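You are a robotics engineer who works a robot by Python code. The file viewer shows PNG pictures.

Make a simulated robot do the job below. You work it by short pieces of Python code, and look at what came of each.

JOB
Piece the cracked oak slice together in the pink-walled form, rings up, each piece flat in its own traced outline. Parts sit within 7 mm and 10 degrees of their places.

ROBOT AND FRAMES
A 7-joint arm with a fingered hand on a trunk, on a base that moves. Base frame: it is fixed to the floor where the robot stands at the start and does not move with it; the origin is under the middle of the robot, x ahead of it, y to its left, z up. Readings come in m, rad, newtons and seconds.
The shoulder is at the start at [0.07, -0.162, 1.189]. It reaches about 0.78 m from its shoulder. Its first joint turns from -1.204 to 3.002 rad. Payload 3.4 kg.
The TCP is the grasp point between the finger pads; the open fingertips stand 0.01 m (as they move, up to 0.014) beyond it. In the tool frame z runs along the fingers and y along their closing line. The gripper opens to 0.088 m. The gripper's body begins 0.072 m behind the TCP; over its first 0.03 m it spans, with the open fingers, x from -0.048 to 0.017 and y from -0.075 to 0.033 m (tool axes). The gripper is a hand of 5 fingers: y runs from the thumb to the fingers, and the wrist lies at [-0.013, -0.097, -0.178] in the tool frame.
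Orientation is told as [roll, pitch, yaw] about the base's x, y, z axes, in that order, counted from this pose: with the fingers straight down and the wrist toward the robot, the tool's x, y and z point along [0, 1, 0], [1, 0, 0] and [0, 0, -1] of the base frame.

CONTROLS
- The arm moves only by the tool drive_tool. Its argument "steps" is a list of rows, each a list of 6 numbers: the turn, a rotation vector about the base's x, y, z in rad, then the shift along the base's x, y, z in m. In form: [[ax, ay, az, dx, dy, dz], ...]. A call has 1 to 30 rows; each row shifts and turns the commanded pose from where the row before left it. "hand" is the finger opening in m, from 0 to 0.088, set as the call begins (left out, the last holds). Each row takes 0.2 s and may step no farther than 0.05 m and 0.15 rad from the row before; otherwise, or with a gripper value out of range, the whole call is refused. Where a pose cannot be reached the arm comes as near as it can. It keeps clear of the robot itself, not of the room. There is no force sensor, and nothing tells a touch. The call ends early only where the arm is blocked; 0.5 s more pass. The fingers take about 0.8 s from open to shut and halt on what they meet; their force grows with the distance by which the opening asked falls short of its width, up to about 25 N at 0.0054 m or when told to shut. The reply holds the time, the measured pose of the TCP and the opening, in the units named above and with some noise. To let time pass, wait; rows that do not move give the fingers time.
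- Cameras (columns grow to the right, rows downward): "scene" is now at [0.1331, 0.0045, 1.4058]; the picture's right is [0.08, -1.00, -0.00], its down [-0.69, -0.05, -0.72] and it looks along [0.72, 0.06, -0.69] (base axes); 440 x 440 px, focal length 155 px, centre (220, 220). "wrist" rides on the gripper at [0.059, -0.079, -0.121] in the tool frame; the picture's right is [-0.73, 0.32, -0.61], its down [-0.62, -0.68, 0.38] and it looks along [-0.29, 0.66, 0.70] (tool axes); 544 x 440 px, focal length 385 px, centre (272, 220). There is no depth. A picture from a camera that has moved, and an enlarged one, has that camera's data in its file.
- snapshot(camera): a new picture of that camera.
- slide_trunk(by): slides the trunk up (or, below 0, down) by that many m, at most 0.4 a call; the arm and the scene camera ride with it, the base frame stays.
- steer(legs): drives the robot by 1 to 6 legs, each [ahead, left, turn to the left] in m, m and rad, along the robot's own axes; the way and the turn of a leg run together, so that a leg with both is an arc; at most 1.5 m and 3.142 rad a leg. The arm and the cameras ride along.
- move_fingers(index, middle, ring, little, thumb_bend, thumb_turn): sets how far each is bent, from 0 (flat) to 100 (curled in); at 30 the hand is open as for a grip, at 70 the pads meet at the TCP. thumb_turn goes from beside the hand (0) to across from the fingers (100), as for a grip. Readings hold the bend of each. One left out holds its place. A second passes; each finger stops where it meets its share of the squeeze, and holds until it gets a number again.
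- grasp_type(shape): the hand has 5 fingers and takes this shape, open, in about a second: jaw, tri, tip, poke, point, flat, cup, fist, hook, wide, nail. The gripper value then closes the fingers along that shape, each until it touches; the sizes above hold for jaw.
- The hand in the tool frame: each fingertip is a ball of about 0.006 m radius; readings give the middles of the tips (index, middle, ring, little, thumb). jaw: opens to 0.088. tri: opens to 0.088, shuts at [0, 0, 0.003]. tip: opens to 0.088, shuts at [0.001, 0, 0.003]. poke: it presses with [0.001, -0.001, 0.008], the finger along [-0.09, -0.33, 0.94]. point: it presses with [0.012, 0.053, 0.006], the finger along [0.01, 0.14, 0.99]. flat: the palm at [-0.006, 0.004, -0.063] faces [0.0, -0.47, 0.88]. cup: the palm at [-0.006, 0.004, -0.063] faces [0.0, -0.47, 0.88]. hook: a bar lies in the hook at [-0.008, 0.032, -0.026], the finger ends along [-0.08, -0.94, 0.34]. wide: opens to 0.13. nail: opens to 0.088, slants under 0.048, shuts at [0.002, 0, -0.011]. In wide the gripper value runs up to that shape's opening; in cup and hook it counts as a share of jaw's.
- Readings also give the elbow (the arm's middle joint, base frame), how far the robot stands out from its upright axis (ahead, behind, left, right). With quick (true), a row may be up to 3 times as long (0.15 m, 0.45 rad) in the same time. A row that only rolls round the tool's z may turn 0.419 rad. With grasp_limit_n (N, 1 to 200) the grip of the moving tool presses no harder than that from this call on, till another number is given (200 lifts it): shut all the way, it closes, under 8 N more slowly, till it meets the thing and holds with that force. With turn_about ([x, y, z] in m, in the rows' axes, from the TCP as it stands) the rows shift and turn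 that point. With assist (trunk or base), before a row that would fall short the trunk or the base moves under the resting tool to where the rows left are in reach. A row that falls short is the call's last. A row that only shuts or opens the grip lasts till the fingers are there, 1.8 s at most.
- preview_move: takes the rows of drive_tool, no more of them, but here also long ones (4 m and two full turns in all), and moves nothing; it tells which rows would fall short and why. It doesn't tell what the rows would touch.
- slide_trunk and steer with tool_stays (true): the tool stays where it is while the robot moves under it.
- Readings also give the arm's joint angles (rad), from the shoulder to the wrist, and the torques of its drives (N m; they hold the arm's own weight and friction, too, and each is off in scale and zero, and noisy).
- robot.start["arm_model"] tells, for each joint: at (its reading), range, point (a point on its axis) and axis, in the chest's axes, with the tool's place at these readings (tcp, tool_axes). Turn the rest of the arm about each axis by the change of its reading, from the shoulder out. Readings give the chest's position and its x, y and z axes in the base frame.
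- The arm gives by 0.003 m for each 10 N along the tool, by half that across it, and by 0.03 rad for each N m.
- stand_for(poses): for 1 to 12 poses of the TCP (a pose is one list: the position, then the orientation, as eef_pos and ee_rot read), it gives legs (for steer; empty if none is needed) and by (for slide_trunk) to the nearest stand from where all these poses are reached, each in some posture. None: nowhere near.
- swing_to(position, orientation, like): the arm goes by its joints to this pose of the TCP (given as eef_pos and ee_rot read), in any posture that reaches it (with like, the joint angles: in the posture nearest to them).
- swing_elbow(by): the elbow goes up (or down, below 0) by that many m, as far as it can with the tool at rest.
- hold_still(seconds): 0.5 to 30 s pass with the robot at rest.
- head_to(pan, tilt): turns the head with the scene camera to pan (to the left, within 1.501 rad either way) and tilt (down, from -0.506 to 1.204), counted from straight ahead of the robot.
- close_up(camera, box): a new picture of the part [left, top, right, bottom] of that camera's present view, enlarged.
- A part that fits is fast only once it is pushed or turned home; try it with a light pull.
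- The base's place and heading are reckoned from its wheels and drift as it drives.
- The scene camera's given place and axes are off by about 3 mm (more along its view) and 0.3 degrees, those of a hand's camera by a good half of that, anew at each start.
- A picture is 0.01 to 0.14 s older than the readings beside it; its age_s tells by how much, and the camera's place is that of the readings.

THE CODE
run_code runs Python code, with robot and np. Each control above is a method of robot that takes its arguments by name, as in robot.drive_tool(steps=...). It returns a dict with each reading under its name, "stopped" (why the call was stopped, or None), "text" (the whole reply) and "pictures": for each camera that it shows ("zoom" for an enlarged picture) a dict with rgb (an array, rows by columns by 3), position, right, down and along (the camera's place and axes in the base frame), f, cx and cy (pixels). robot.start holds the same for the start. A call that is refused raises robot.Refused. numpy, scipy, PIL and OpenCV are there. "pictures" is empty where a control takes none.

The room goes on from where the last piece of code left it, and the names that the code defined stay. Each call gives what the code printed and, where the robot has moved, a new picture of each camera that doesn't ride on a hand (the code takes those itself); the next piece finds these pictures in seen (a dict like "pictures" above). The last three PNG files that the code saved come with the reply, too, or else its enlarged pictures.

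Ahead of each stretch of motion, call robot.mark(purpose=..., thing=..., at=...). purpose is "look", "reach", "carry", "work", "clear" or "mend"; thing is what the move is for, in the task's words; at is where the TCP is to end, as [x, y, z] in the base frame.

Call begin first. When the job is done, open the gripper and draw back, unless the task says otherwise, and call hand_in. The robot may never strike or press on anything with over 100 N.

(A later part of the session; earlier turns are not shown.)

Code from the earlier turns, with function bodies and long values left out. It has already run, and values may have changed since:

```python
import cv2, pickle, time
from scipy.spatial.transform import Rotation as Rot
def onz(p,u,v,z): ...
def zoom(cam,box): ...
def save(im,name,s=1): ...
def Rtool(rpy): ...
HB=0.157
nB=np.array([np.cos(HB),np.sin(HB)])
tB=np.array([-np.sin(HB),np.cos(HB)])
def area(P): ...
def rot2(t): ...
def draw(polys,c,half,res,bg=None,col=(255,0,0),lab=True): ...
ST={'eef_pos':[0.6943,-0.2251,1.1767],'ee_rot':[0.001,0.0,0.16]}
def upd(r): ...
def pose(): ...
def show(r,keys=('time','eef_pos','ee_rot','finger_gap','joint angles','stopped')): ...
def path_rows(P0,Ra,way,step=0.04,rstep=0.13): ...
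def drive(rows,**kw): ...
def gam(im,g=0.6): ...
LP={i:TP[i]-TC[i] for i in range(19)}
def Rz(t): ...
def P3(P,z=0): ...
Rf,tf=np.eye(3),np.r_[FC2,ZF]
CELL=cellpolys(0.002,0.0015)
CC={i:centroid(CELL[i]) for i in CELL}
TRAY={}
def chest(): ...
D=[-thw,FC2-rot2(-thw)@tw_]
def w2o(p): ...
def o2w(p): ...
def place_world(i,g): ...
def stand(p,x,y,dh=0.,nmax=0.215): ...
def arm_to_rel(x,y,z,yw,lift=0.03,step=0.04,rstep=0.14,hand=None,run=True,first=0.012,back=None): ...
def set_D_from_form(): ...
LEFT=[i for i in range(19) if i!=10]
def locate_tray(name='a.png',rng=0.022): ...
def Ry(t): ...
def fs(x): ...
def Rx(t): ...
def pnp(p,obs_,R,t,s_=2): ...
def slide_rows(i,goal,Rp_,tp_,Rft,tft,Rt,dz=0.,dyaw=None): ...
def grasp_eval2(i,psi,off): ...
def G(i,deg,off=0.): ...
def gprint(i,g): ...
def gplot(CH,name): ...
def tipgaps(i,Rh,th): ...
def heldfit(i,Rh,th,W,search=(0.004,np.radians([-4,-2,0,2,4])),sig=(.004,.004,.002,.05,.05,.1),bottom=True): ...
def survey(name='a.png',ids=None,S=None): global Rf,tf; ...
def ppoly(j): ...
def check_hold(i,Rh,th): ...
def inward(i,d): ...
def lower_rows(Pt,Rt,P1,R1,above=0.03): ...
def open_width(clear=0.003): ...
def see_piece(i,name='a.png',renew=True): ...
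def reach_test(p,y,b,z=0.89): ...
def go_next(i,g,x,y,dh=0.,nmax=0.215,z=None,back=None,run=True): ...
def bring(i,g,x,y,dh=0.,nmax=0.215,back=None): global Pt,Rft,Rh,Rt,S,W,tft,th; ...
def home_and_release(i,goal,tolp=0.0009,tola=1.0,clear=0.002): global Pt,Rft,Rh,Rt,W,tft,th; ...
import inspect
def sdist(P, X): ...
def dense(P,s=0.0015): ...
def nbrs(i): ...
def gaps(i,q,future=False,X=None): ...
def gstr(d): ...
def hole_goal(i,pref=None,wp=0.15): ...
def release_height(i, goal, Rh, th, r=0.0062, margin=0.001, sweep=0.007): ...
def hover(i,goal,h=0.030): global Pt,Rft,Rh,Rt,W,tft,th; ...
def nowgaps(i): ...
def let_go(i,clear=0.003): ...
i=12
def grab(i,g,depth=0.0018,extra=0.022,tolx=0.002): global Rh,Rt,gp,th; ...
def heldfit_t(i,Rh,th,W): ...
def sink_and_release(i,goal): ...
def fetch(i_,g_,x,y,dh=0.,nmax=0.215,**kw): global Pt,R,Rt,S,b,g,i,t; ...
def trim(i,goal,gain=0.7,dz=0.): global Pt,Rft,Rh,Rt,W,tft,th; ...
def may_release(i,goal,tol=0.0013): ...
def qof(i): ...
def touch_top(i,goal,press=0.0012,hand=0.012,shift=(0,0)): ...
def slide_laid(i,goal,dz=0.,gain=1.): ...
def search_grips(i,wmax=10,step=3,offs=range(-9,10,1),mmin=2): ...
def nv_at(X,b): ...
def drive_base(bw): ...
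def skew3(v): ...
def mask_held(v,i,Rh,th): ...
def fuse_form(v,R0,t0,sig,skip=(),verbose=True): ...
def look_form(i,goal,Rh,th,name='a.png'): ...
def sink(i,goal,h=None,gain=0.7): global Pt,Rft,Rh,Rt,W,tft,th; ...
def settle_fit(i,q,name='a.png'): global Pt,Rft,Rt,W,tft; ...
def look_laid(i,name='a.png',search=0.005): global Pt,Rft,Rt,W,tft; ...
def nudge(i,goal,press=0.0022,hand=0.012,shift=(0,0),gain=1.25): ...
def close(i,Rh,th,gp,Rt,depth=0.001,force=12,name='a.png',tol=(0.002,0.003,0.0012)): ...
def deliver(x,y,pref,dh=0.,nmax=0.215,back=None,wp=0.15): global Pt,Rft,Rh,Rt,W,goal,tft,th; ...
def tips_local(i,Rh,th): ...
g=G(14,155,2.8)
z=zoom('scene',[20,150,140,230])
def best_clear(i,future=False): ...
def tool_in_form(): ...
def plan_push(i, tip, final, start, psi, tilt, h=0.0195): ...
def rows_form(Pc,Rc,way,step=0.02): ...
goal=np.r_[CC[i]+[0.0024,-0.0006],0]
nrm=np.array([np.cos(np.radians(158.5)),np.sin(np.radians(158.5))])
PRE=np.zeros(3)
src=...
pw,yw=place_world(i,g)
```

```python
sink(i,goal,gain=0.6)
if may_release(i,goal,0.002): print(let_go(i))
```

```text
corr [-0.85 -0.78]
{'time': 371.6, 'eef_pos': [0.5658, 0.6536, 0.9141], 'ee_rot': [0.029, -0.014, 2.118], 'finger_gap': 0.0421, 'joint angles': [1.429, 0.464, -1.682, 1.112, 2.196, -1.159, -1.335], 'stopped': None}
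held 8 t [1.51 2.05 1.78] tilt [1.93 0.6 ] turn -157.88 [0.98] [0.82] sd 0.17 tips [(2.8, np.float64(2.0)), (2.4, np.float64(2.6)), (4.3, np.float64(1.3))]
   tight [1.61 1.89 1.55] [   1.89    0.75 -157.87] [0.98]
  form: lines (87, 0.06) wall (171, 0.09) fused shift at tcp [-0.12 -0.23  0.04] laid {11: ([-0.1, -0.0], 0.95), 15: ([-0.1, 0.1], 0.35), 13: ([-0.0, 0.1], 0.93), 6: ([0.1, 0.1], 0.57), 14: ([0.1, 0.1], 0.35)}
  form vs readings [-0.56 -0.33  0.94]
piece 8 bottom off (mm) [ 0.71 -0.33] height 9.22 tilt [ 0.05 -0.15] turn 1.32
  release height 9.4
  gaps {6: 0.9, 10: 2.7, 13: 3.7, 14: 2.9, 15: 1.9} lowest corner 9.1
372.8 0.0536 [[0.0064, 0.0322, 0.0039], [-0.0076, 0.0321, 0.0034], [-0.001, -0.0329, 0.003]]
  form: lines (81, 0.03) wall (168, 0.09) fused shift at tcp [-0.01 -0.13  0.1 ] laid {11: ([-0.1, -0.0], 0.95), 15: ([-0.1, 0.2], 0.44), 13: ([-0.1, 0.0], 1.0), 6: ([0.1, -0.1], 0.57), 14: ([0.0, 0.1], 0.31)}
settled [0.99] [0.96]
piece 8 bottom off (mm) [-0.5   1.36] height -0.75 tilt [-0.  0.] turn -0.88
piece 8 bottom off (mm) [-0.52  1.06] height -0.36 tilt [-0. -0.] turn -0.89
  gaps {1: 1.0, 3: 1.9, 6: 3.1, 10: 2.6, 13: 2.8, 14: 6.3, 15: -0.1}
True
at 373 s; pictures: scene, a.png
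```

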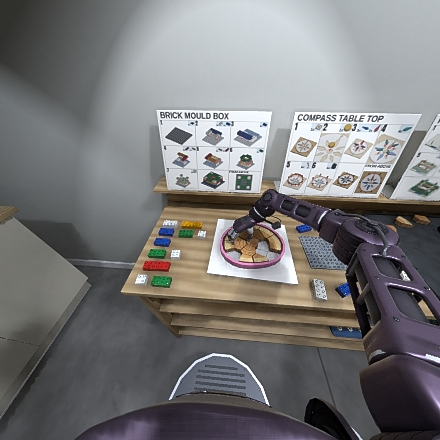

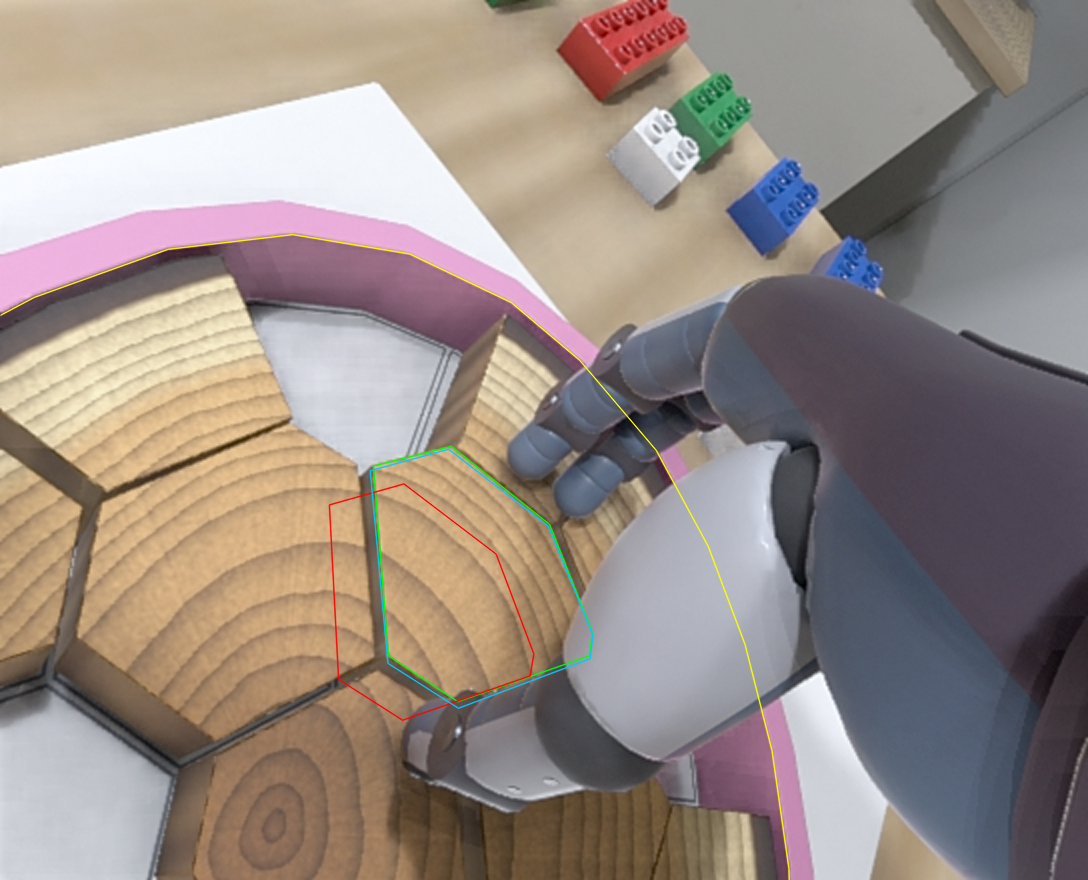

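```python
for j in (3,1): best_clear(j)
for j in (0,2,4): best_clear(j,True)
for j,wm in((1,8),(3,11),(4,9)):
    print('piece',j,np.round((CELL[j]-CC[j])*1e3,1).tolist()); o=search_grips(j,wmax=wm,mmin=2,step=5)
```

```text
1.4, 9: 1.5, 13: 2.6}
4 best at [ 0.1 -0.1] 0.0 {0: 2.0, 2: 2.1, 7: 1.4, 9: 1.4, 'wall': 1.4}
piece 1 [[3.1, 38.8], [-14.4, 21.7], [-26.8, -4.4], [-28.8, -20.2], [8.7, -27.9], [22.8, -20.5], [27.6, 0.2]]
  7.4  1 place -180 pick  -37 wedge  0.2 margin  7 off   9 w 52 skew  1.8 wall -15 [ -7. -20.  13.]
  7.9  1 place -175 pick  -32 wedge  1.9 margin  5 off   7 w 54 skew  2.9 wall -15 [-12. -16.  18.]
  9.7  1 place -170 pick  -27 wedge  1.8 margin  2 off   6 w 56 skew  4.1 wall -15 [-17. -17.  14.]
  6.5  1 place -105 pick   37 wedge  2.0 margin  2 off  -7 w 64 skew -0.8 wall -12 [3. 3. 1.]
  4.3  1 place -100 pick   42 wedge  2.2 margin  2 off  -4 w 64 skew  0.4 wall -12 [-2. -2. -3.]
  1.9  1 place  -95 pick   47 wedge  1.8 margin  2 off   0 w 64 skew  1.5 wall -12 [-7. -7.  3.]
 11.4  1 place  -65 pick   77 wedge  5.1 margin  5 off   7 w 58 skew -0.8 wall -15 [ 16.   3. -19.]
  6.9  1 place  -60 pick   82 wedge  2.6 margin  6 off   5 w 56 skew  0.1 wall -15 [ 21.  -2. -14.]
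  5.8  1 place  -55 pick   87 wedge  2.4 margin  3 off   2 w 55 skew  1.2 wall -15 [16. -7. -9.]
  3.7  1 place  -35 pick  107 wedge  1.5 margin  7 off   2 w 51 skew -4.4 wall -15 [ 22.  -8. -10.]
  0.4  1 place  -30 pick  112 wedge  1.3 margin 11 off   0 w 50 skew -3.7 wall -15 [17. -2. -5.]
  1.6  1 place  -25 pick  117 wedge  1.6 margin 12 off  -3 w 50 skew -2.5 wall -15 [12. -6.  0.]
  2.2  1 place  -20 pick  122 wedge  6.1 margin  6 off   0 w 49 skew -1.6 wall -15 [7. 7. 5.]
  5.5  1 place  -15 pick  127 wedge  6.1 margin  6 off  -3 w 50 skew -0.4 wall -15 [ 2.  2. 10.]
  5.6  1 place  -10 pick  132 wedge  1.5 margin  4 off  -9 w 52 skew  0.7 wall -15 [-3. -3.  0.]
  3.7  1 place   -5 pick  137 wedge  0.5 margin  4 off  -6 w 52 skew  1.9 wall -15 [-8. -8.  7.]
  6.6  1 place    0 pick  142 wedge  1.1 margin  4 off  -7 w 53 skew  3.0 wall -15 [ -6. -13.   7.]
  7.7  1 place    5 pick  147 wedge  1.1 margin  9 off  -9 w 54 skew  4.1 wall -15 [ -2. -18.  12.]
  2.6  1 place   30 pick  172 wedge  1.6 margin  2 off  -3 w 58 skew -0.6 wall -13 [2. 2. 1.]
  0.1  1 place   35 pick  177 wedge  1.2 margin  2 off   0 w 58 skew  0.6 wall -13 [-3. -3.  0.]
  4.7  1 place   40 pick -177 wedge  0.8 margin  2 off   4 w 59 skew  1.7 wall -13 [-8. -8.  9.]
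  9.4  1 place   45 pick -172 wedge  1.9 margin  2 off   7 w 60 skew  2.9 wall -12 [-13. -13.   9.]
  8.3  1 place  125 pick  -92 wedge  0.6 margin  2 off  -8 w 57 skew -2.2 wall -15 [  9.   9. -11.]
  7.3  1 place  135 pick  -82 wedge  1.9 margin  3 off  -3 w 54 skew -2.7 wall -15 [ 20.  -1. -13.]
  2.8  1 place  140 pick  -77 wedge  0.3 margin  2 off   0 w 53 skew -3.4 wall -15 [ 15.   7. -10.]
  4.8  1 place  145 pick  -72 wedge  1.4 margin  2 off   3 w 52 skew -2.3 wall -15 [10. 10. -7.]
  4.9  1 place  150 pick  -67 wedge  0.6 margin  2 off   6 w 51 skew -1.1 wall -15 [ 5.  5. -4.]
  3.7  1 place  155 pick  -62 wedge  6.1 margin 10 off   0 w 49 skew  0.1 wall -15 [ -0.  -0. -12.]
  2.2  1 place  160 pick  -57 wedge  6.1 margin 10 off   0 w 49 skew  1.2 wall -15 [-5. -5. -7.]
  3.1  1 place  165 pick  -52 wedge  6.1 margin  9 off   0 w 49 skew  2.4 wall -15 [-10. -10.  -2.]
  2.5  1 place  170 pick  -47 wedge  1.6 margin  9 off   3 w 50 skew  3.2 wall -15 [  3. -15.   3.]
  4.0  1 place  175 pick  -42 wedge  1.6 margin  6 off   3 w 51 skew  3.5 wall -15 [ -2. -20.   8.]
piece 3 [[32.2, -0.0], [25.9, 6.2], [4.5, 20.8], [-14.7, 29.2], [-24.4, -15.4], [-21.2, -20.0], [8.6, -22.6]]
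  3.8  3 place -180 pick -131 wedge  1.4 margin  2 off   1 w 53 skew  2.9 wall -12 [-12. -12.  10.]
  9.2  3 place -175 pick -126 wedge  2.9 margin  2 off   4 w 55 skew  4.1 wall -12 [-17. -17.  11.]
  7.9  3 place -115 pick  -66 wedge  0.1 margin  3 off  -6 w 45 skew -3.5 wall -15 [ 20. -18.  -1.]
  6.8  3 place -110 pick  -61 wedge  1.9 margin  6 off  -8 w 45 skew -2.7 wall -15 [ 15. -15.   4.]
 10.3  3 place -105 pick  -56 wedge  6.1 margin  9 off  -9 w 46 skew -2.2 wall -15 [10. -3.  9.]
 10.7  3 place -100 pick  -51 wedge  9.3 margin  6 off  -4 w 44 skew -1.2 wall -15 [ 5.  5. 14.]
 10.6  3 place  -95 pick  -46 wedge  9.3 margin  6 off  -2 w 44 skew -0.0 wall -15 [ 0.  0. 19.]
  9.8  3 place  -80 pick  -31 wedge  0.9 margin  2 off  -8 w 51 skew  3.5 wall -14 [-15. -15.  13.]
  4.7  3 place  -55 pick   -6 wedge  0.8 margin  2 off   4 w 54 skew -2.0 wall -11 [ 9.  9. -7.]
  5.8  3 place  -50 pick   -1 wedge  0.7 margin  2 off   7 w 53 skew -0.9 wall -10 [ 4.  4. -5.]
 18.2  3 place  -25 pick   23 wedge  6.7 margin  2 off   9 w 50 skew  3.6 wall -11 [ 20. -21. -13.]
  9.9  3 place   35 pick   83 wedge  0.8 margin  2 off  -6 w 51 skew -4.1 wall -15 [ 21.  10. -17.]
  6.8  3 place   40 pick   88 wedge  1.6 margin  2 off  -3 w 50 skew -3.7 wall -15 [ 16.  16. -12.]
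  2.6  3 place   45 pick   93 wedge  1.3 margin  2 off   0 w 49 skew -2.5 wall -15 [11. 11. -8.]
  6.6  3 place   55 pick  103 wedge  1.3 margin  2 off   5 w 47 skew -0.7 wall -15 [11.  1. -9.]
  7.4  3 place   60 pick  108 wedge  1.2 margin  2 off   8 w 47 skew -0.5 wall -15 [ 6. -4. -3.]
 18.9  3 place   65 pick  113 wedge 10.6 margin  4 off   9 w 47 skew  0.0 wall -15 [  1.  -9. -17.]
 15.3  3 place   70 pick  118 wedge  9.6 margin  7 off   9 w 46 skew  0.8 wall -15 [ -4.  -5. -15.]
 11.9  3 place   75 pick  123 wedge  9.3 margin 10 off   7 w 45 skew  2.0 wall -15 [ -9.  -9. -10.]
 11.5  3 place   80 pick  128 wedge  9.3 margin 12 off   5 w 45 skew  3.2 wall -15 [-14. -14.  -5.]
 10.6  3 place   85 pick  133 wedge  9.3 margin 12 off   2 w 44 skew  4.4 wall -15 [-19. -19.  -0.]
  8.2  3 place  165 pick -146 wedge  2.9 margin  2 off  -8 w 52 skew -0.6 wall -10 [3. 3. 3.]
  5.4  3 place  170 pick -141 wedge  1.6 margin  2 off  -5 w 52 skew  0.5 wall -11 [-2. -2.  6.]
  2.2  3 place  175 pick -136 wedge  0.2 margin  2 off  -2 w 52 skew  1.7 wall -11 [-7. -7.  8.]
piece 4 [[-34.7, 13.9], [-23.3, -3.4], [-2.1, -22.0], [21.5, -32.6], [24.7, 12.8], [21.0, 17.0], [-19.5, 23.8]]
 11.1  4 place -165 pick   46 wedge  0.7 margin  2 off  -8 w 52 skew -4.4 wall -15 [ 18.  18. -20.]
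  3.7  4 place -150 pick   61 wedge  0.4 margin  4 off  -2 w 47 skew -4.2 wall -15 [ 19.   3. -12.]
  3.6  4 place -145 pick   66 wedge  3.4 margin  4 off   0 w 45 skew -3.2 wall -15 [14. 14. -7.]
  2.8  4 place -140 pick   71 wedge  2.1 margin  2 off   0 w 45 skew -2.0 wall -15 [ 9.  9. -5.]
  3.3  4 place -135 pick   76 wedge  2.7 margin  3 off   3 w 44 skew -0.9 wall -15 [4. 4. 2.]
  3.7  4 place -130 pick   81 wedge  1.4 margin  2 off   5 w 44 skew  0.3 wall -15 [-1. -1. -1.]
  7.9  4 place -125 pick   86 wedge  1.0 margin  2 off   7 w 44 skew  0.7 wall -15 [11. -6. -4.]
  9.1  4 place -120 pick   91 wedge  4.6 margin  6 off   9 w 44 skew  0.6 wall -15 [  6. -11.  -6.]
 12.8  4 place -105 pick  106 wedge  8.0 margin 12 off   9 w 43 skew  2.2 wall -15 [ -9. -12.  -5.]
 11.2  4 place -100 pick  111 wedge  7.4 margin 12 off   7 w 43 skew  3.4 wall -15 [-14. -14.  -0.]
 11.1  4 place  -95 pick  116 wedge  7.4 margin 12 off   5 w 44 skew  4.6 wall -15 [-19. -19.   5.]
  8.5  4 place  -25 pick -173 wedge  1.0 margin  2 off  -4 w 64 skew -5.0 wall -12 [ 21.  21. -19.]
  5.0  4 place  -20 pick -168 wedge  2.2 margin  2 off   0 w 62 skew -3.8 wall -13 [ 16.  16. -12.]
  6.2  4 place  -15 pick -163 wedge  1.6 margin  2 off   3 w 60 skew -2.5 wall -13 [ 11.  11. -14.]
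  6.0  4 place  -10 pick -158 wedge  0.3 margin  2 off   7 w 59 skew -1.4 wall -13 [ 6.  6. -7.]
 10.5  4 place   60 pick  -88 wedge  1.3 margin  4 off  -9 w 43 skew -0.7 wall -15 [ 20. -18.   1.]
 10.0  4 place   65 pick  -83 wedge  1.3 margin  2 off  -7 w 43 skew -2.7 wall -15 [ 15. -17.   3.]
  7.9  4 place   70 pick  -78 wedge  0.6 margin  5 off  -9 w 43 skew -1.8 wall -15 [ 10. -17.   4.]
 10.5  4 place   75 pick  -73 wedge  7.4 margin  6 off  -8 w 43 skew -1.3 wall -15 [5. 5. 9.]
 10.4  4 place   80 pick  -68 wedge  7.4 margin  6 off  -6 w 43 skew -0.1 wall -15 [ 0.  0. 14.]
  9.5  4 place   85 pick  -63 wedge  7.4 margin  6 off  -3 w 43 skew  1.0 wall -15 [-5. -5. 19.]
at 373 s; pictures: none, as the robot has not moved
```

```python
for j in (3,1): best_clear(j)
BM=np.array([nB,tB])
def tpoly(j): return ((P3(LP[j])@TRAY[j][0].T+TRAY[j][1])[:,:2])@BM.T
save(draw({j:tpoly(j) for j in LEFT},[0.86,-0.40],0.25,0.0005,None,(0,160,255),True),'a.png')
for j in LEFT:
    P_=tpoly(j); c=TRAY[j][1][:2]@BM.T; e=np.roll(P_,-1,0)-P_; sg=np.sign(area(P_)); nn=sg*np.c_[e[:,1],-e[:,0]]; L=np.linalg.norm(e,axis=1); nn/=L[:,None]
    print(j,np.round(c,3),'far',round(P_[:,0].max(),3),[(int(np.degrees(np.arctan2(n_[1],n_[0]))),np.round([((a-c)@[-n_[1],n_[0]])*1e3,((b_-c)@[-n_[1],n_[0]])*1e3]).tolist()) for n_,a,b_ in zip(nn,P_,np.roll(P_,-1,0)) if n_[0]>0.3])
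for u,v_ in((210,235),(420,243)):
    X=onz(z,u,v_,0.86); w=o2w(X[:2]); print('back board',round(w@nB,3),round(w@tB,3))
for a in(-15,-10,-5,0,5):
    for o in(-6,-4,-2,0,2,4,6):
        g_=G(3,a,o)
        if g_ is not None and g_['ang'][0]*g_['ang'][1]<0 and abs(g_['skew'])<0.0035: gprint(3,g_)
m=robot.start['arm_model']; print(m)
```

```text
3 best at [ 0.8 -0.6] -0.6 {8: 2.2, 10: 1.7, 14: 1.5, 16: 4.1, 'wall': 1.5}
1 best at [0.3 0.9] -0.9 {8: 1.2, 11: 1.3, 13: 1.9, 15: 2.9, 'wall': 1.1}
0 [ 0.884 -0.218] far 0.907 [(-42, [-7.0, 1.0]), (-2, [-17.0, 10.0]), (47, [-11.0, 18.0])]
1 [ 0.946 -0.319] far 0.98 [(-72, [-13.0, 15.0]), (-54, [8.0, 24.0]), (31, [-24.0, 14.0]), (70, [-5.0, 11.0])]
2 [ 0.972 -0.423] far 0.995 [(-15, [-22.0, 19.0]), (39, [-5.0, 11.0])]
3 [ 0.943 -0.586] far 0.968 [(-55, [-19.0, 10.0]), (-6, [-9.0, 23.0])]
4 [ 0.891 -0.474] far 0.928 [(55, [-31.0, -10.0]), (70, [-15.0, 13.0]), (-34, [3.0, 22.0])]
back board 1.056 0.862
back board 1.056 0.5
 3 place  -15 pick   33 wedge  2.2 margin  5 off   6 w 48 skew  2.6 wall -13 [ 45. -31.  -3.]
 3 place  -10 pick   38 wedge  5.9 margin  6 off   4 w 48 skew  1.8 wall -14 [ 55. -36.   2.]
 3 place  -10 pick   38 wedge  5.9 margin  4 off   6 w 47 skew -2.5 wall -14 [ 55. -36.   2.]
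 3 place   -5 pick   43 wedge  5.9 margin  5 off   2 w 48 skew  0.9 wall -14 [ 50. -41.   7.]
 3 place   -5 pick   43 wedge  5.9 margin  3 off   4 w 47 skew -3.2 wall -14 [ 50. -41.   7.]
 3 place    0 pick   48 wedge  5.9 margin  4 off   0 w 49 skew  0.1 wall -14 [ 45. -46.  12.]
 3 place    5 pick   53 wedge  5.9 margin  5 off  -4 w 50 skew  3.4 wall -15 [ 40. -51.  17.]
 3 place    5 pick   53 wedge  5.9 margin  3 off  -2 w 50 skew -0.8 wall -15 [ 40. -51.  17.]
{'at': [2.45306, 0.46496, -2.01149, 2.01655, 1.62577, -1.18246, 1.494], 'range': [[-1.15192, 2.96706], [-0.40143, 2.56563], [-2.56563, 2.56563], [0.03491, 2.51327], [-2.86234, 2.86234], [-1.41372, 1.41372], [-3.00197, 3.00197]], 'point': [[0.0693, -0.0937, 0.0002], [0.0693, -0.1602, 0.0002], [0.1219, -0.2017, 0.0643], [0.2613, -0.2755, 0.2149], [0.307, -0.2, 0.2114], [0.3576, -0.0362, 0.1652], [0.3907, -0.0363, 0.1213]], 'axis': [[0.0, -1.0, 0.0012], [0.7725, -0.0008, -0.635], [0.5676, -0.4476, 0.6911], [-0.5773, 0.3822, 0.7216], [0.285, 0.9224, -0.2605], [0.7958, -0.0763, 0.6008], [0.6024, -0.001, -0.7982]], 'slides': [False, False, False, False, False, False, False], 'tcp': [0.4546, -0.0238, -0.0126], 'tool_axes': [[0.0002, 1.0, -0.0011], [1.0, -0.0002, 0.0008], [0.0008, -0.0011, -1.0]]}
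at 373 s; pictures: a.png
```

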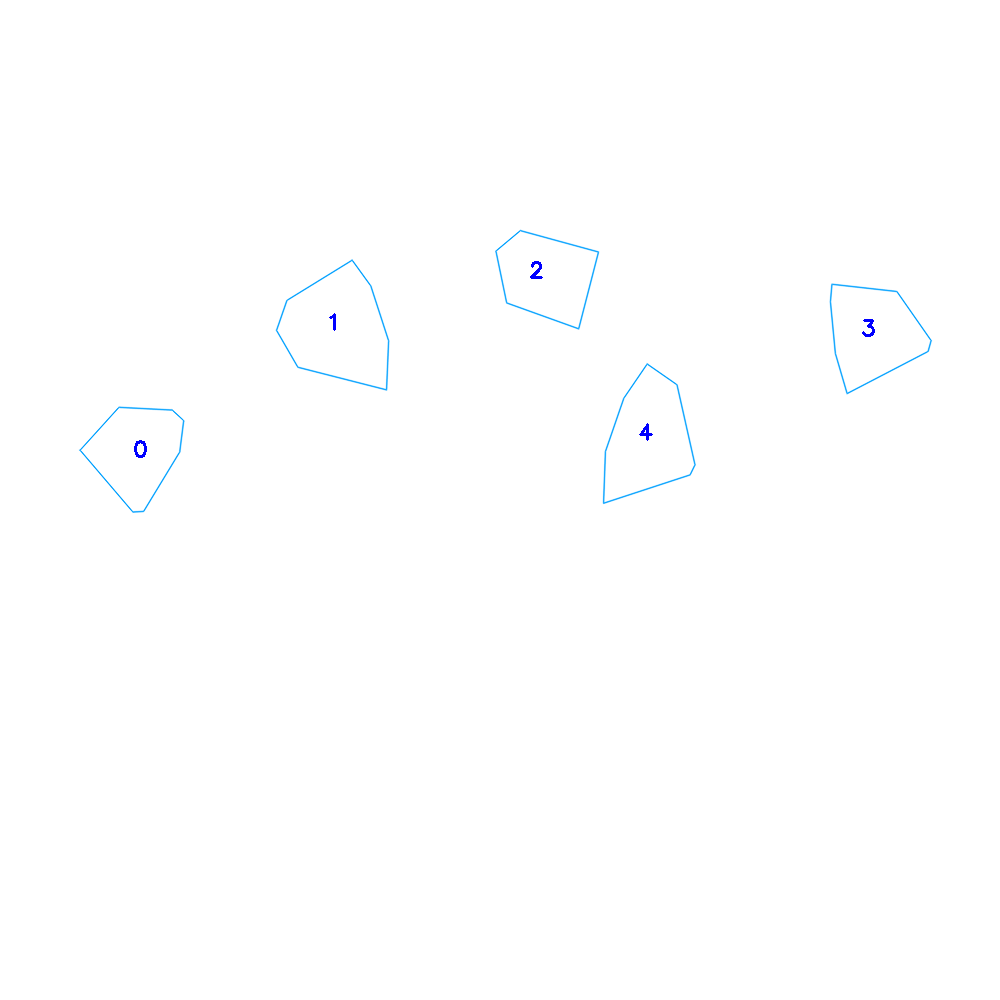

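```python
THETA=np.radians(26); TIPM=np.array([-0.009,0.050,0.003])
def rake_pose(n,v,z,yb,theta=None):
    # world pose of the tool with the middle fingertip at bench (n,v,z), heading yb in the bench frame
    Rw=Rz(HB+yb)@Ry(-(THETA if theta is None else theta))@Rtool([0,0,0]); return np.r_[n*nB+v*tB,z]-Rw@TIPM,Rw
def virt(Pw,Rw,b):
    c,h=chest(); a=h-b[2]; return np.r_[c[:2]+rot2(a)@(Pw[:2]-b[:2]),Pw[2]],Rz(a)@Rw
def prev_poses(ps):
    P,R=pose(); rows=[]
    for Q,Rn in ps:
        rows.append([float(x) for x in np.r_[Rot.from_matrix(Rn@R.T).as_rotvec(),Q-P]]); P,R=Q,Rn
    return robot.preview_move(steps=rows)
for vb in(-0.20,-0.25,-0.30):
    b_=np.r_[0.205*nB+vb*tB,HB]; P,R=pose(); ps=[(P+[0,0,0.05],R),(np.r_[virt(*rake_pose(0.8,-0.4,0.96,0),b_)[0]],Rz(chest()[1]+0.8)@Rtool([0,0,0]))]
    for n,v,yb,n2 in((0.985,-0.582,-6,0.84),(0.945,-0.474,0,0.78),(1.01,-0.43,-15,0.85),(0.985,-0.30,31,0.78),(0.925,-0.22,0,0.83)):
        ps+=[virt(*rake_pose(0.85,v,0.905,np.radians(yb)),b_),virt(*rake_pose(n,v,0.902,np.radians(yb)),b_),virt(*rake_pose(n,v,0.882,np.radians(yb)),b_),virt(*rake_pose(n2,v,0.882,0),b_)]
    try: print(vb,prev_poses(ps)['text'][:600])
    except Exception as e: print(vb,e)
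save(z['rgb'],'a.png')
```

```text
-0.2 would fall short: row 5 (row 5: the arm is stretched; short by 0.009 m and 0.0 rad; another posture of the arm reaches the last pose; with assist the robot looks for a place from which the rows are in reach)
fingertips at the last pose, as now bent (base frame): [[0.622, 0.719, 0.872], [0.627, 0.706, 0.872], [0.577, 0.674, 0.906], [0.577, 0.664, 0.909], [0.569, 0.694, 0.845]]
-0.25 every row is in reach
fingertips at the last pose, as now bent (base frame): [[0.606, 0.766, 0.872], [0.611, 0.753, 0.872], [0.561, 0.722, 0.906], [0.561, 0.711, 0.909], [0.553, 0.741, 0.845]]
-0.3 would fall short: row 13 (row 13: the arm is stretched; short by 0.008 m and 0.0 rad; another posture of the arm reaches the last pose; with assist the robot looks for a place from which the rows are in reach)
fingertips at the last pose, as now bent (base frame): [[0.59, 0.814, 0.872], [0.595, 0.801, 0.872], [0.545, 0.769, 0.906], [0.545, 0.758, 0.909], [0.537, 0.788, 0.845]]
at 373 s; pictures: scene, a.png
```

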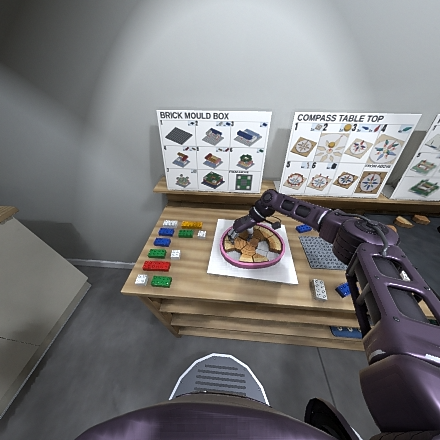

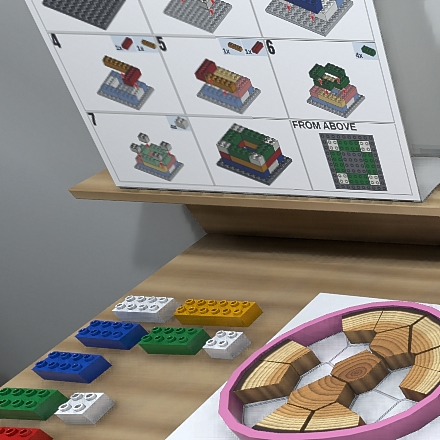

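```python
def arm_to_pose(Q,Rn,lift=0.03,first=0.012,step=0.04,rstep=0.14,hand=None,late=1.3):
    P,R=pose(); rows=[]; P1=P
    if lift>0: P1=P+PRE+[0,0,lift]; rows=path_rows(P,R,[(P+PRE+[0,0,first],R),(P1,R)],step=0.025); PRE[:]=0
    rv=Rot.from_matrix(Rn@R.T).as_rotvec(); n=int(max(2,np.ceil(max(np.linalg.norm(Q-P1)*1.25/step,np.linalg.norm(rv)/rstep)))); s=np.linspace(0,1,n+1)
    pts=np.c_[P1[:2]+np.outer(s**late,Q[:2]-P1[:2]),P1[2]+(Q[2]-P1[2])*(1-(1-s)**1.6)]
    rows+=[[float(v) for v in np.r_[rv/n,d]] for d in np.diff(pts,axis=0)]
    pv=robot.preview_move(steps=rows); assert 'every row is in reach' in pv['text'],pv['text']
    return drive(rows) if hand is None else drive(rows,hand=hand)
b=np.r_[0.221*nB-0.245*tB,HB]
robot.mark(purpose='reach',thing='oak piece 3',at=[*map(float,w2o(rake_pose(0.98,-0.582,0.882,np.radians(-6))[0][:2])),0.865])
Q,Rn=virt(*rake_pose(0.82,-0.57,0.975,np.radians(-6)),b)
show(arm_to_pose(Q,Rn)); S=survey('b.png')
```

```text
{'time': 376.7, 'eef_pos': [0.668, 0.4102, 0.9547], 'ee_rot': [-0.002, -0.457, 0.222], 'finger_gap': 0.0533, 'joint angles': [1.148, 1.265, -1.482, 1.95, 0.183, -0.792, 1.447], 'stopped': None}
form (267, 0.08) (597, 0.09)
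10 off   1.6   1.2 turn  -0.7  moved -0.0  0.1 [0.99] [0.95] 
18 off   1.8  -1.2 turn   0.1  moved  0.0  0.0 [0.97] [1.0] 
 9 off  -0.3  -1.0 turn   0.2  moved -0.0  0.1 [0.97] [0.91] 
 7 off  -0.6  -1.0 turn  -0.0  moved -0.0 -0.0 [0.97] [0.97] 
11 off  -0.4   1.8 turn  -0.9  moved -0.0  0.0 [0.98] [1.0] 
12 off  -2.3  -2.5 turn  -0.2  moved  0.1  0.0 [0.98] [0.98] 
16 off   2.7  -1.8 turn  -0.8  moved  0.0  0.0 [0.97] [0.98] 
15 off   2.5   0.7 turn  -2.5  moved -0.1  0.3 [0.99] [0.99] 
 5 off  -0.0  -2.7 turn  -1.5  moved  0.0 -0.0 [0.98] [0.98] 
13 off  -1.1   0.2 turn   0.2  moved -0.0  0.0 [0.99] [1.0] 
 6 off  -1.2  -0.7 turn  -0.0  moved  0.1 -0.1 [0.97] [1.0] 
17 off   0.6  -1.0 turn  -1.7  moved  0.0 -0.0 [0.98] [1.0] 
14 off   3.8  -0.7 turn  -2.1  moved -0.0  0.1 [0.98] [1.0] 
 8 off  -0.6   0.8 turn  -0.9  moved -0.0 -0.3 [0.98] [1.0]
at 377 s; pictures: scene, b.png
```

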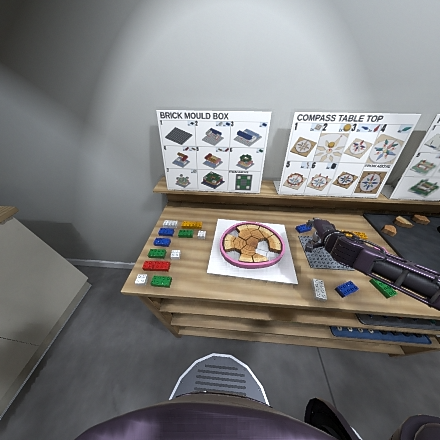

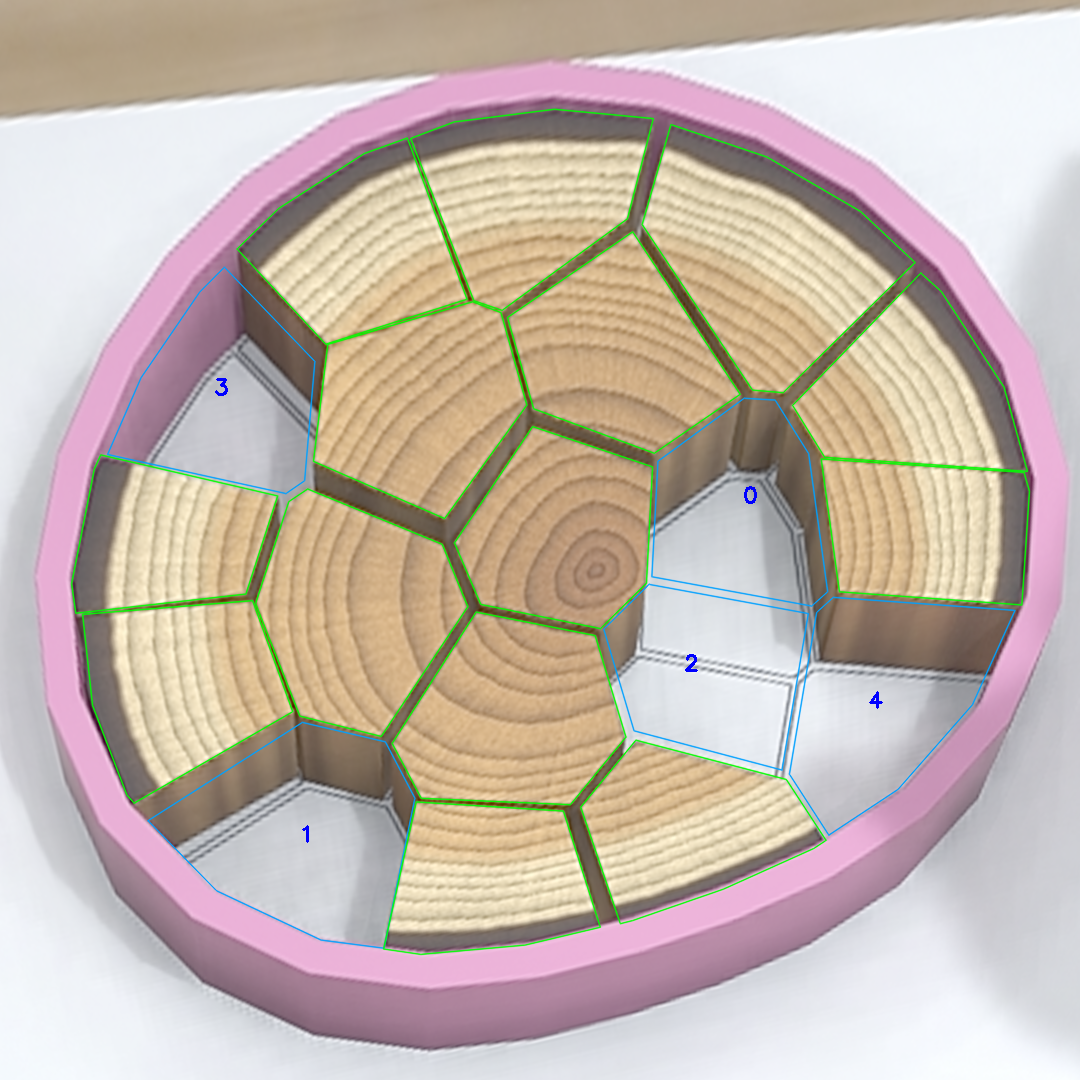

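```python
print('elbow',nv_at(ST['elbow'],b)); assert ST['elbow'][2]>0.97
set_D_from_form(); drive_base(b)
r=upd(robot.move_fingers(index=32,middle=32,ring=32,little=32,thumb_bend=10,thumb_turn=0)); print(r['fingertips'],r['bend'],r['time'])
S=locate_tray()
P,R=pose()
def nvz(X): w=o2w(np.array(X[:2])); return np.round([w@nB,w@tB,X[2]],4)
for X_ in ST['fingertips']: print(nvz(P+R@np.array(X_)))
save(zoom('scene',[195,180,345,290])['rgb'],'a.png'); W=robot.snapshot(camera='wrist')['pictures']['wrist']; save(W['rgb'],'b.png')
```

```text
elbow [ 0.402 -0.691  1.143]
legs [[0.017, -0.766, -0.0]] landed off [ 0.008 -0.023  0.008] None t 381.5
[[0.0058, 0.0447, 0.003], [-0.0092, 0.0478, 0.0031], [-0.0216, 0.0049, -0.0226], [-0.0319, 0.0034, -0.0305], [0.0396, -0.0633, -0.0135]] [34.0, 32.0, 78.0, 79.0, 10.0, 72.0] 383.6
tray: seen [0, 1, 2, 3, 4] resid [0.1 0.  0.1 0.  0. ] drift change [-1.5  5.7] 0.53
base n,v [ 0.22  -0.269] heading -0.1
[ 0.8162 -0.5805  0.9725]
[ 0.8174 -0.5957  0.9738]
[ 0.7666 -0.6028  0.9778]
[ 0.7607 -0.6126  0.9843]
[ 0.7162 -0.536   0.9395]
at 384 s; pictures: scene, a.png, b.png
```

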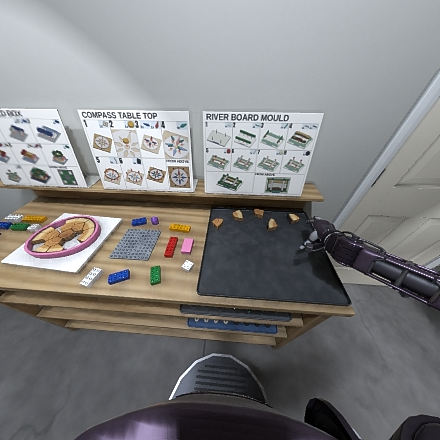

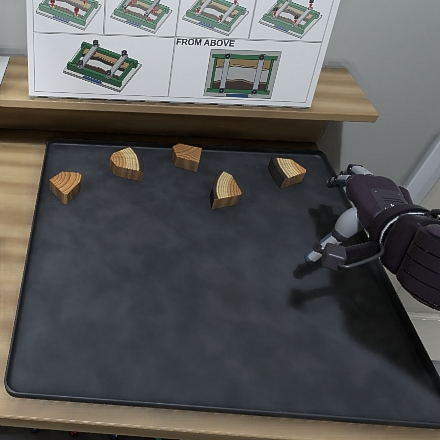

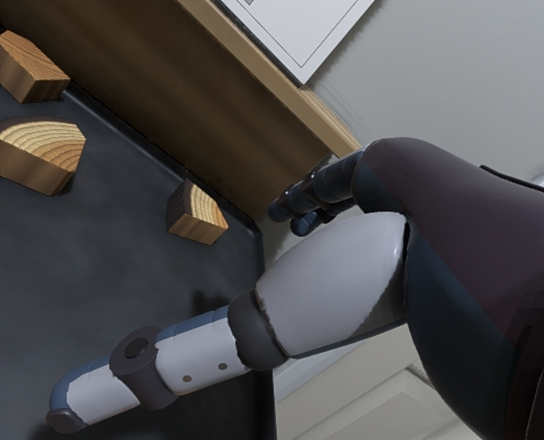

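```python
r=robot.snapshot(camera='wrist'); print(r['text'][:1500]); save(r['pictures']['wrist']['rgb'],'b.png'); save(zoom('scene',[285,205,365,285])['rgb'],'a.png')
```

```text
taken
at 384 s; pictures: b.png, a.png
```

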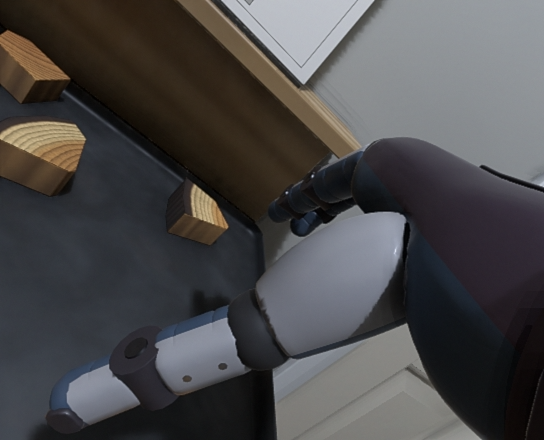

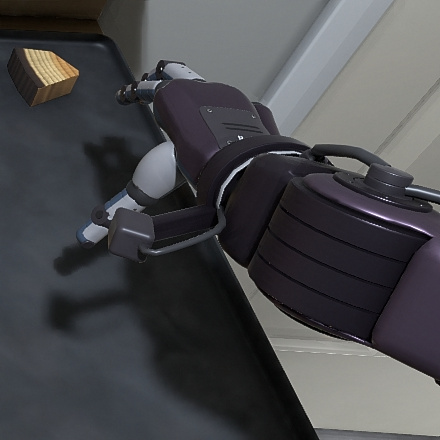

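```python
r=upd(robot.grasp_type(shape='hook')); print(r['fingertips'],r['bend'],r['time'],r['finger_gap'])
P,R=pose()
for X_ in ST['fingertips']: print(nvz(P+R@np.array(X_)))
r=robot.snapshot(camera='wrist'); save(r['pictures']['wrist']['rgb'],'b.png'); save(zoom('scene',[285,205,365,285])['rgb'],'a.png')
```

```text
[[0.0068, 0.0298, -0.0116], [-0.0083, 0.0335, -0.0058], [-0.0237, 0.0268, -0.0121], [-0.0397, 0.0208, -0.0242], [0.0418, 0.041, -0.0359]] [56.0, 48.0, 57.0, 63.0, 76.0, 16.0] 385.2 0.04
[ 0.7966 -0.5774  0.979 ]
[ 0.8009 -0.5931  0.9754]
[ 0.7905 -0.6075  0.9781]
[ 0.7781 -0.6223  0.9863]
[ 0.7996 -0.5426  1.0057]
at 385 s; pictures: scene, b.png, a.png
```

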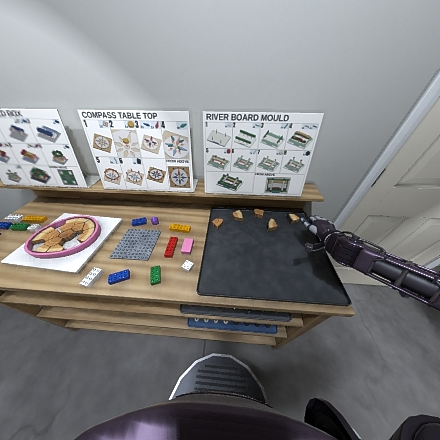

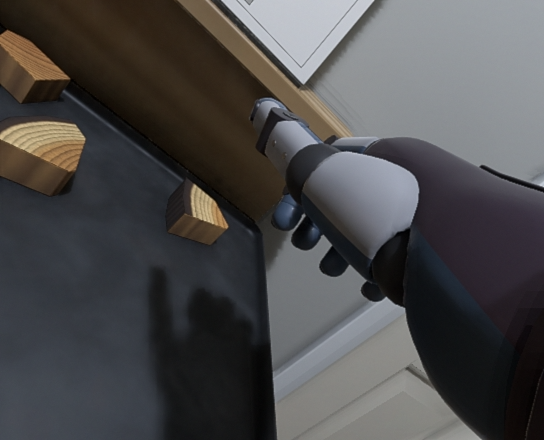

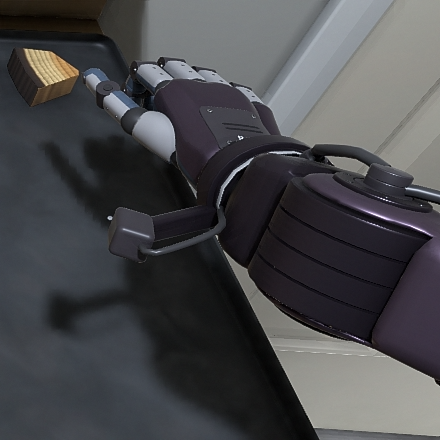

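```python
HK=np.array(ST['fingertips']); TIPM=HK[1].copy()
z=zoom('scene',[195,180,345,290])
for u,v_ in((55,141),(180,145),(318,150),(14,385),(430,408)):
    print('rim',nvz(onz(z,u,v_,0.873)))
for u,v_ in((5,107),(376,121)): print('shelf low edge if n=0.927:',[nvz(onz(z,u,v_,zz)) for zz in(0.993,)])
def tips_nv(n,v,zz,yb):
    Pw,Rw=rake_pose(n,v,zz,yb); X=HK@Rw.T+Pw; return np.c_[X[:,:2]@BM.T,X[:,2]]
def behind(j,yb,s,gap=0.0115):
    c=TRAY[j][1][:2]@BM.T; u=np.array([np.cos(yb),np.sin(yb)]); l=np.array([-u[1],u[0]])
    for d in np.arange(0.07,0.0,-0.0005):
        p=c+u*d+l*s; dd=sdist(tpoly(j),tips_nv(*p,0.879,yb)[:3,:2])
        if dd.min()<gap: break
    return p,np.round(dd*1e3,1)
def to_o(Pw,Rw): return np.r_[w2o(Pw[:2]),Pw[2]],Rz(D[0])@Rw
def stroke(j,yb,s,L,yb_end=0.,turn_len=0.07,pre=(),zin=0.8995):
    yb,ye=np.radians(yb),np.radians(yb_end); p,dd=behind(j,yb,s); way=list(pre)+[(*p,zin,yb),(*p,0.889,yb),(*p,0.879,yb)]
    q=p.copy(); done=0; steps=[0.012]+[0.024]*int(round((L-0.024)/0.024))+[0.012]
    for st in steps:
        a=yb+(ye-yb)*np.clip((done+st/2-0.012)/turn_len,0,1); q=q-st*np.array([np.cos(a),np.sin(a)]); done+=st; way.append((*q,0.879,yb+(ye-yb)*np.clip((done-0.012)/turn_len,0,1)))
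    way+=[(q[0]+0.005,q[1],0.887,ye),(q[0]+0.012,q[1],0.902,ye)]
    print(j,'behind at',np.round(p,3),dd,'ends',np.round(q,3))
    return [to_o(*rake_pose(*w)) for w in way]
ST3=stroke(3,-6,0.003,0.135,0,pre=[(0.85,-0.575,0.925,np.radians(-6)),(0.90,-0.578,0.902,np.radians(-6))])
ST4=stroke(4,0,-0.004,0.145); ST2=stroke(2,-15,0.0,0.15,8,0.05); ST1=stroke(1,25,-0.002,0.17,-10,0.06); ST0=stroke(0,0,-0.002,0.09)
for nm,s_ in zip('34210',(ST3,ST4,ST2,ST1,ST0)): print(nm,prev_poses(s_)['text'][:260])
save(z['rgb'],'a.png')
```

```text
rim [ 1.0023 -0.1841  0.873 ]
rim [ 1.0065 -0.4131  0.873 ]
rim [ 1.0093 -0.6598  0.873 ]
rim [ 0.5597 -0.1815  0.873 ]
rim [ 0.5674 -0.6439  0.873 ]
shelf low edge if n=0.927: [array([ 0.9342, -0.1159,  0.993 ])]
shelf low edge if n=0.927: [array([ 0.9363, -0.6792,  0.993 ])]
3 behind at [ 0.986 -0.588] [13.8 19.7 11.4] ends [ 0.842 -0.583]
4 behind at [ 0.939 -0.478] [11.6 11.4 12.7] ends [ 0.795 -0.478]
2 behind at [ 1.009 -0.433] [13.9 19.9 11.2] ends [ 0.867 -0.438]
1 behind at [ 0.99 -0.3 ] [17.8 21.9 11.4] ends [ 0.826 -0.296]
0 behind at [ 0.925 -0.22 ] [13.5 19.1 11.2] ends [ 0.829 -0.22 ]
3 every row is in reach
fingertips at the last pose, as now bent (base frame): [[1.005, -0.289, 0.906], [1.016, -0.301, 0.902], [1.012, -0.319, 0.904], [1.007, -0.338, 0.912], [0.993, -0.257, 0.931]]
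4 every row is in reach
fingertips at the last pose, as now bent (base frame): [[0.926, -0.206, 0.906], [0.937, -0.218, 0.902], [0.933, -0.236, 0.904], [0.928, -0.255, 0.912], [0.914, -0.174, 0.931]]
2 would fall short: row 3 (row 3: the arm is stretched; short by 0.008 m and 0.0 rad; another posture of the arm reaches the last pose; with assist the robot looks for a place from which the rows are in reach)
fingertips at the last pose, as now bent (base frame
1 every row is in reach
fingertips at the last pose, as now bent (base frame): [[0.897, -0.022, 0.906], [0.906, -0.036, 0.902], [0.899, -0.053, 0.904], [0.891, -0.071, 0.912], [0.891, 0.012, 0.931]]
0 every row is in reach
fingertips at the last pose, as now bent (base frame): [[0.873, 0.049, 0.906], [0.883, 0.037, 0.902], [0.88, 0.019, 0.904], [0.875, 0.0, 0.912], [0.861, 0.081, 0.931]]
at 385 s; pictures: scene, a.png
```

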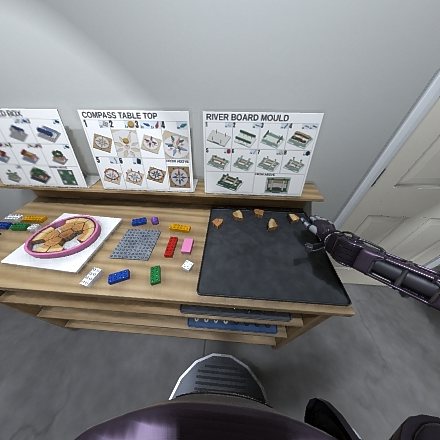

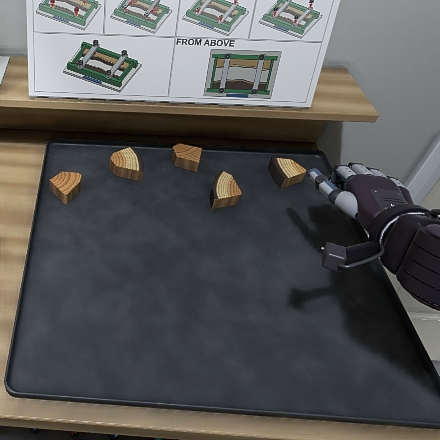

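```python
za=zoom('scene',[243,198,278,233]); zb=zoom('wrist',[0,20,200,182]); zc=zoom('scene',[190,280,225,315])
save(gam(za['rgb']) if False else (255*(cv2.resize(za['rgb'],None,fx=2,fy=2,interpolation=cv2.INTER_CUBIC)/255.)**0.55).astype(np.uint8),'a.png'); save((255*(cv2.resize(zb['rgb'],None,fx=2,fy=2,interpolation=cv2.INTER_CUBIC)/255.)**0.5).astype(np.uint8),'b.png'); save((255*(cv2.resize(zc['rgb'],None,fx=2,fy=2,interpolation=cv2.INTER_CUBIC)/255.)**0.55).astype(np.uint8),'c.png')
```

```text
at 385 s; pictures: a.png, b.png, c.png
```

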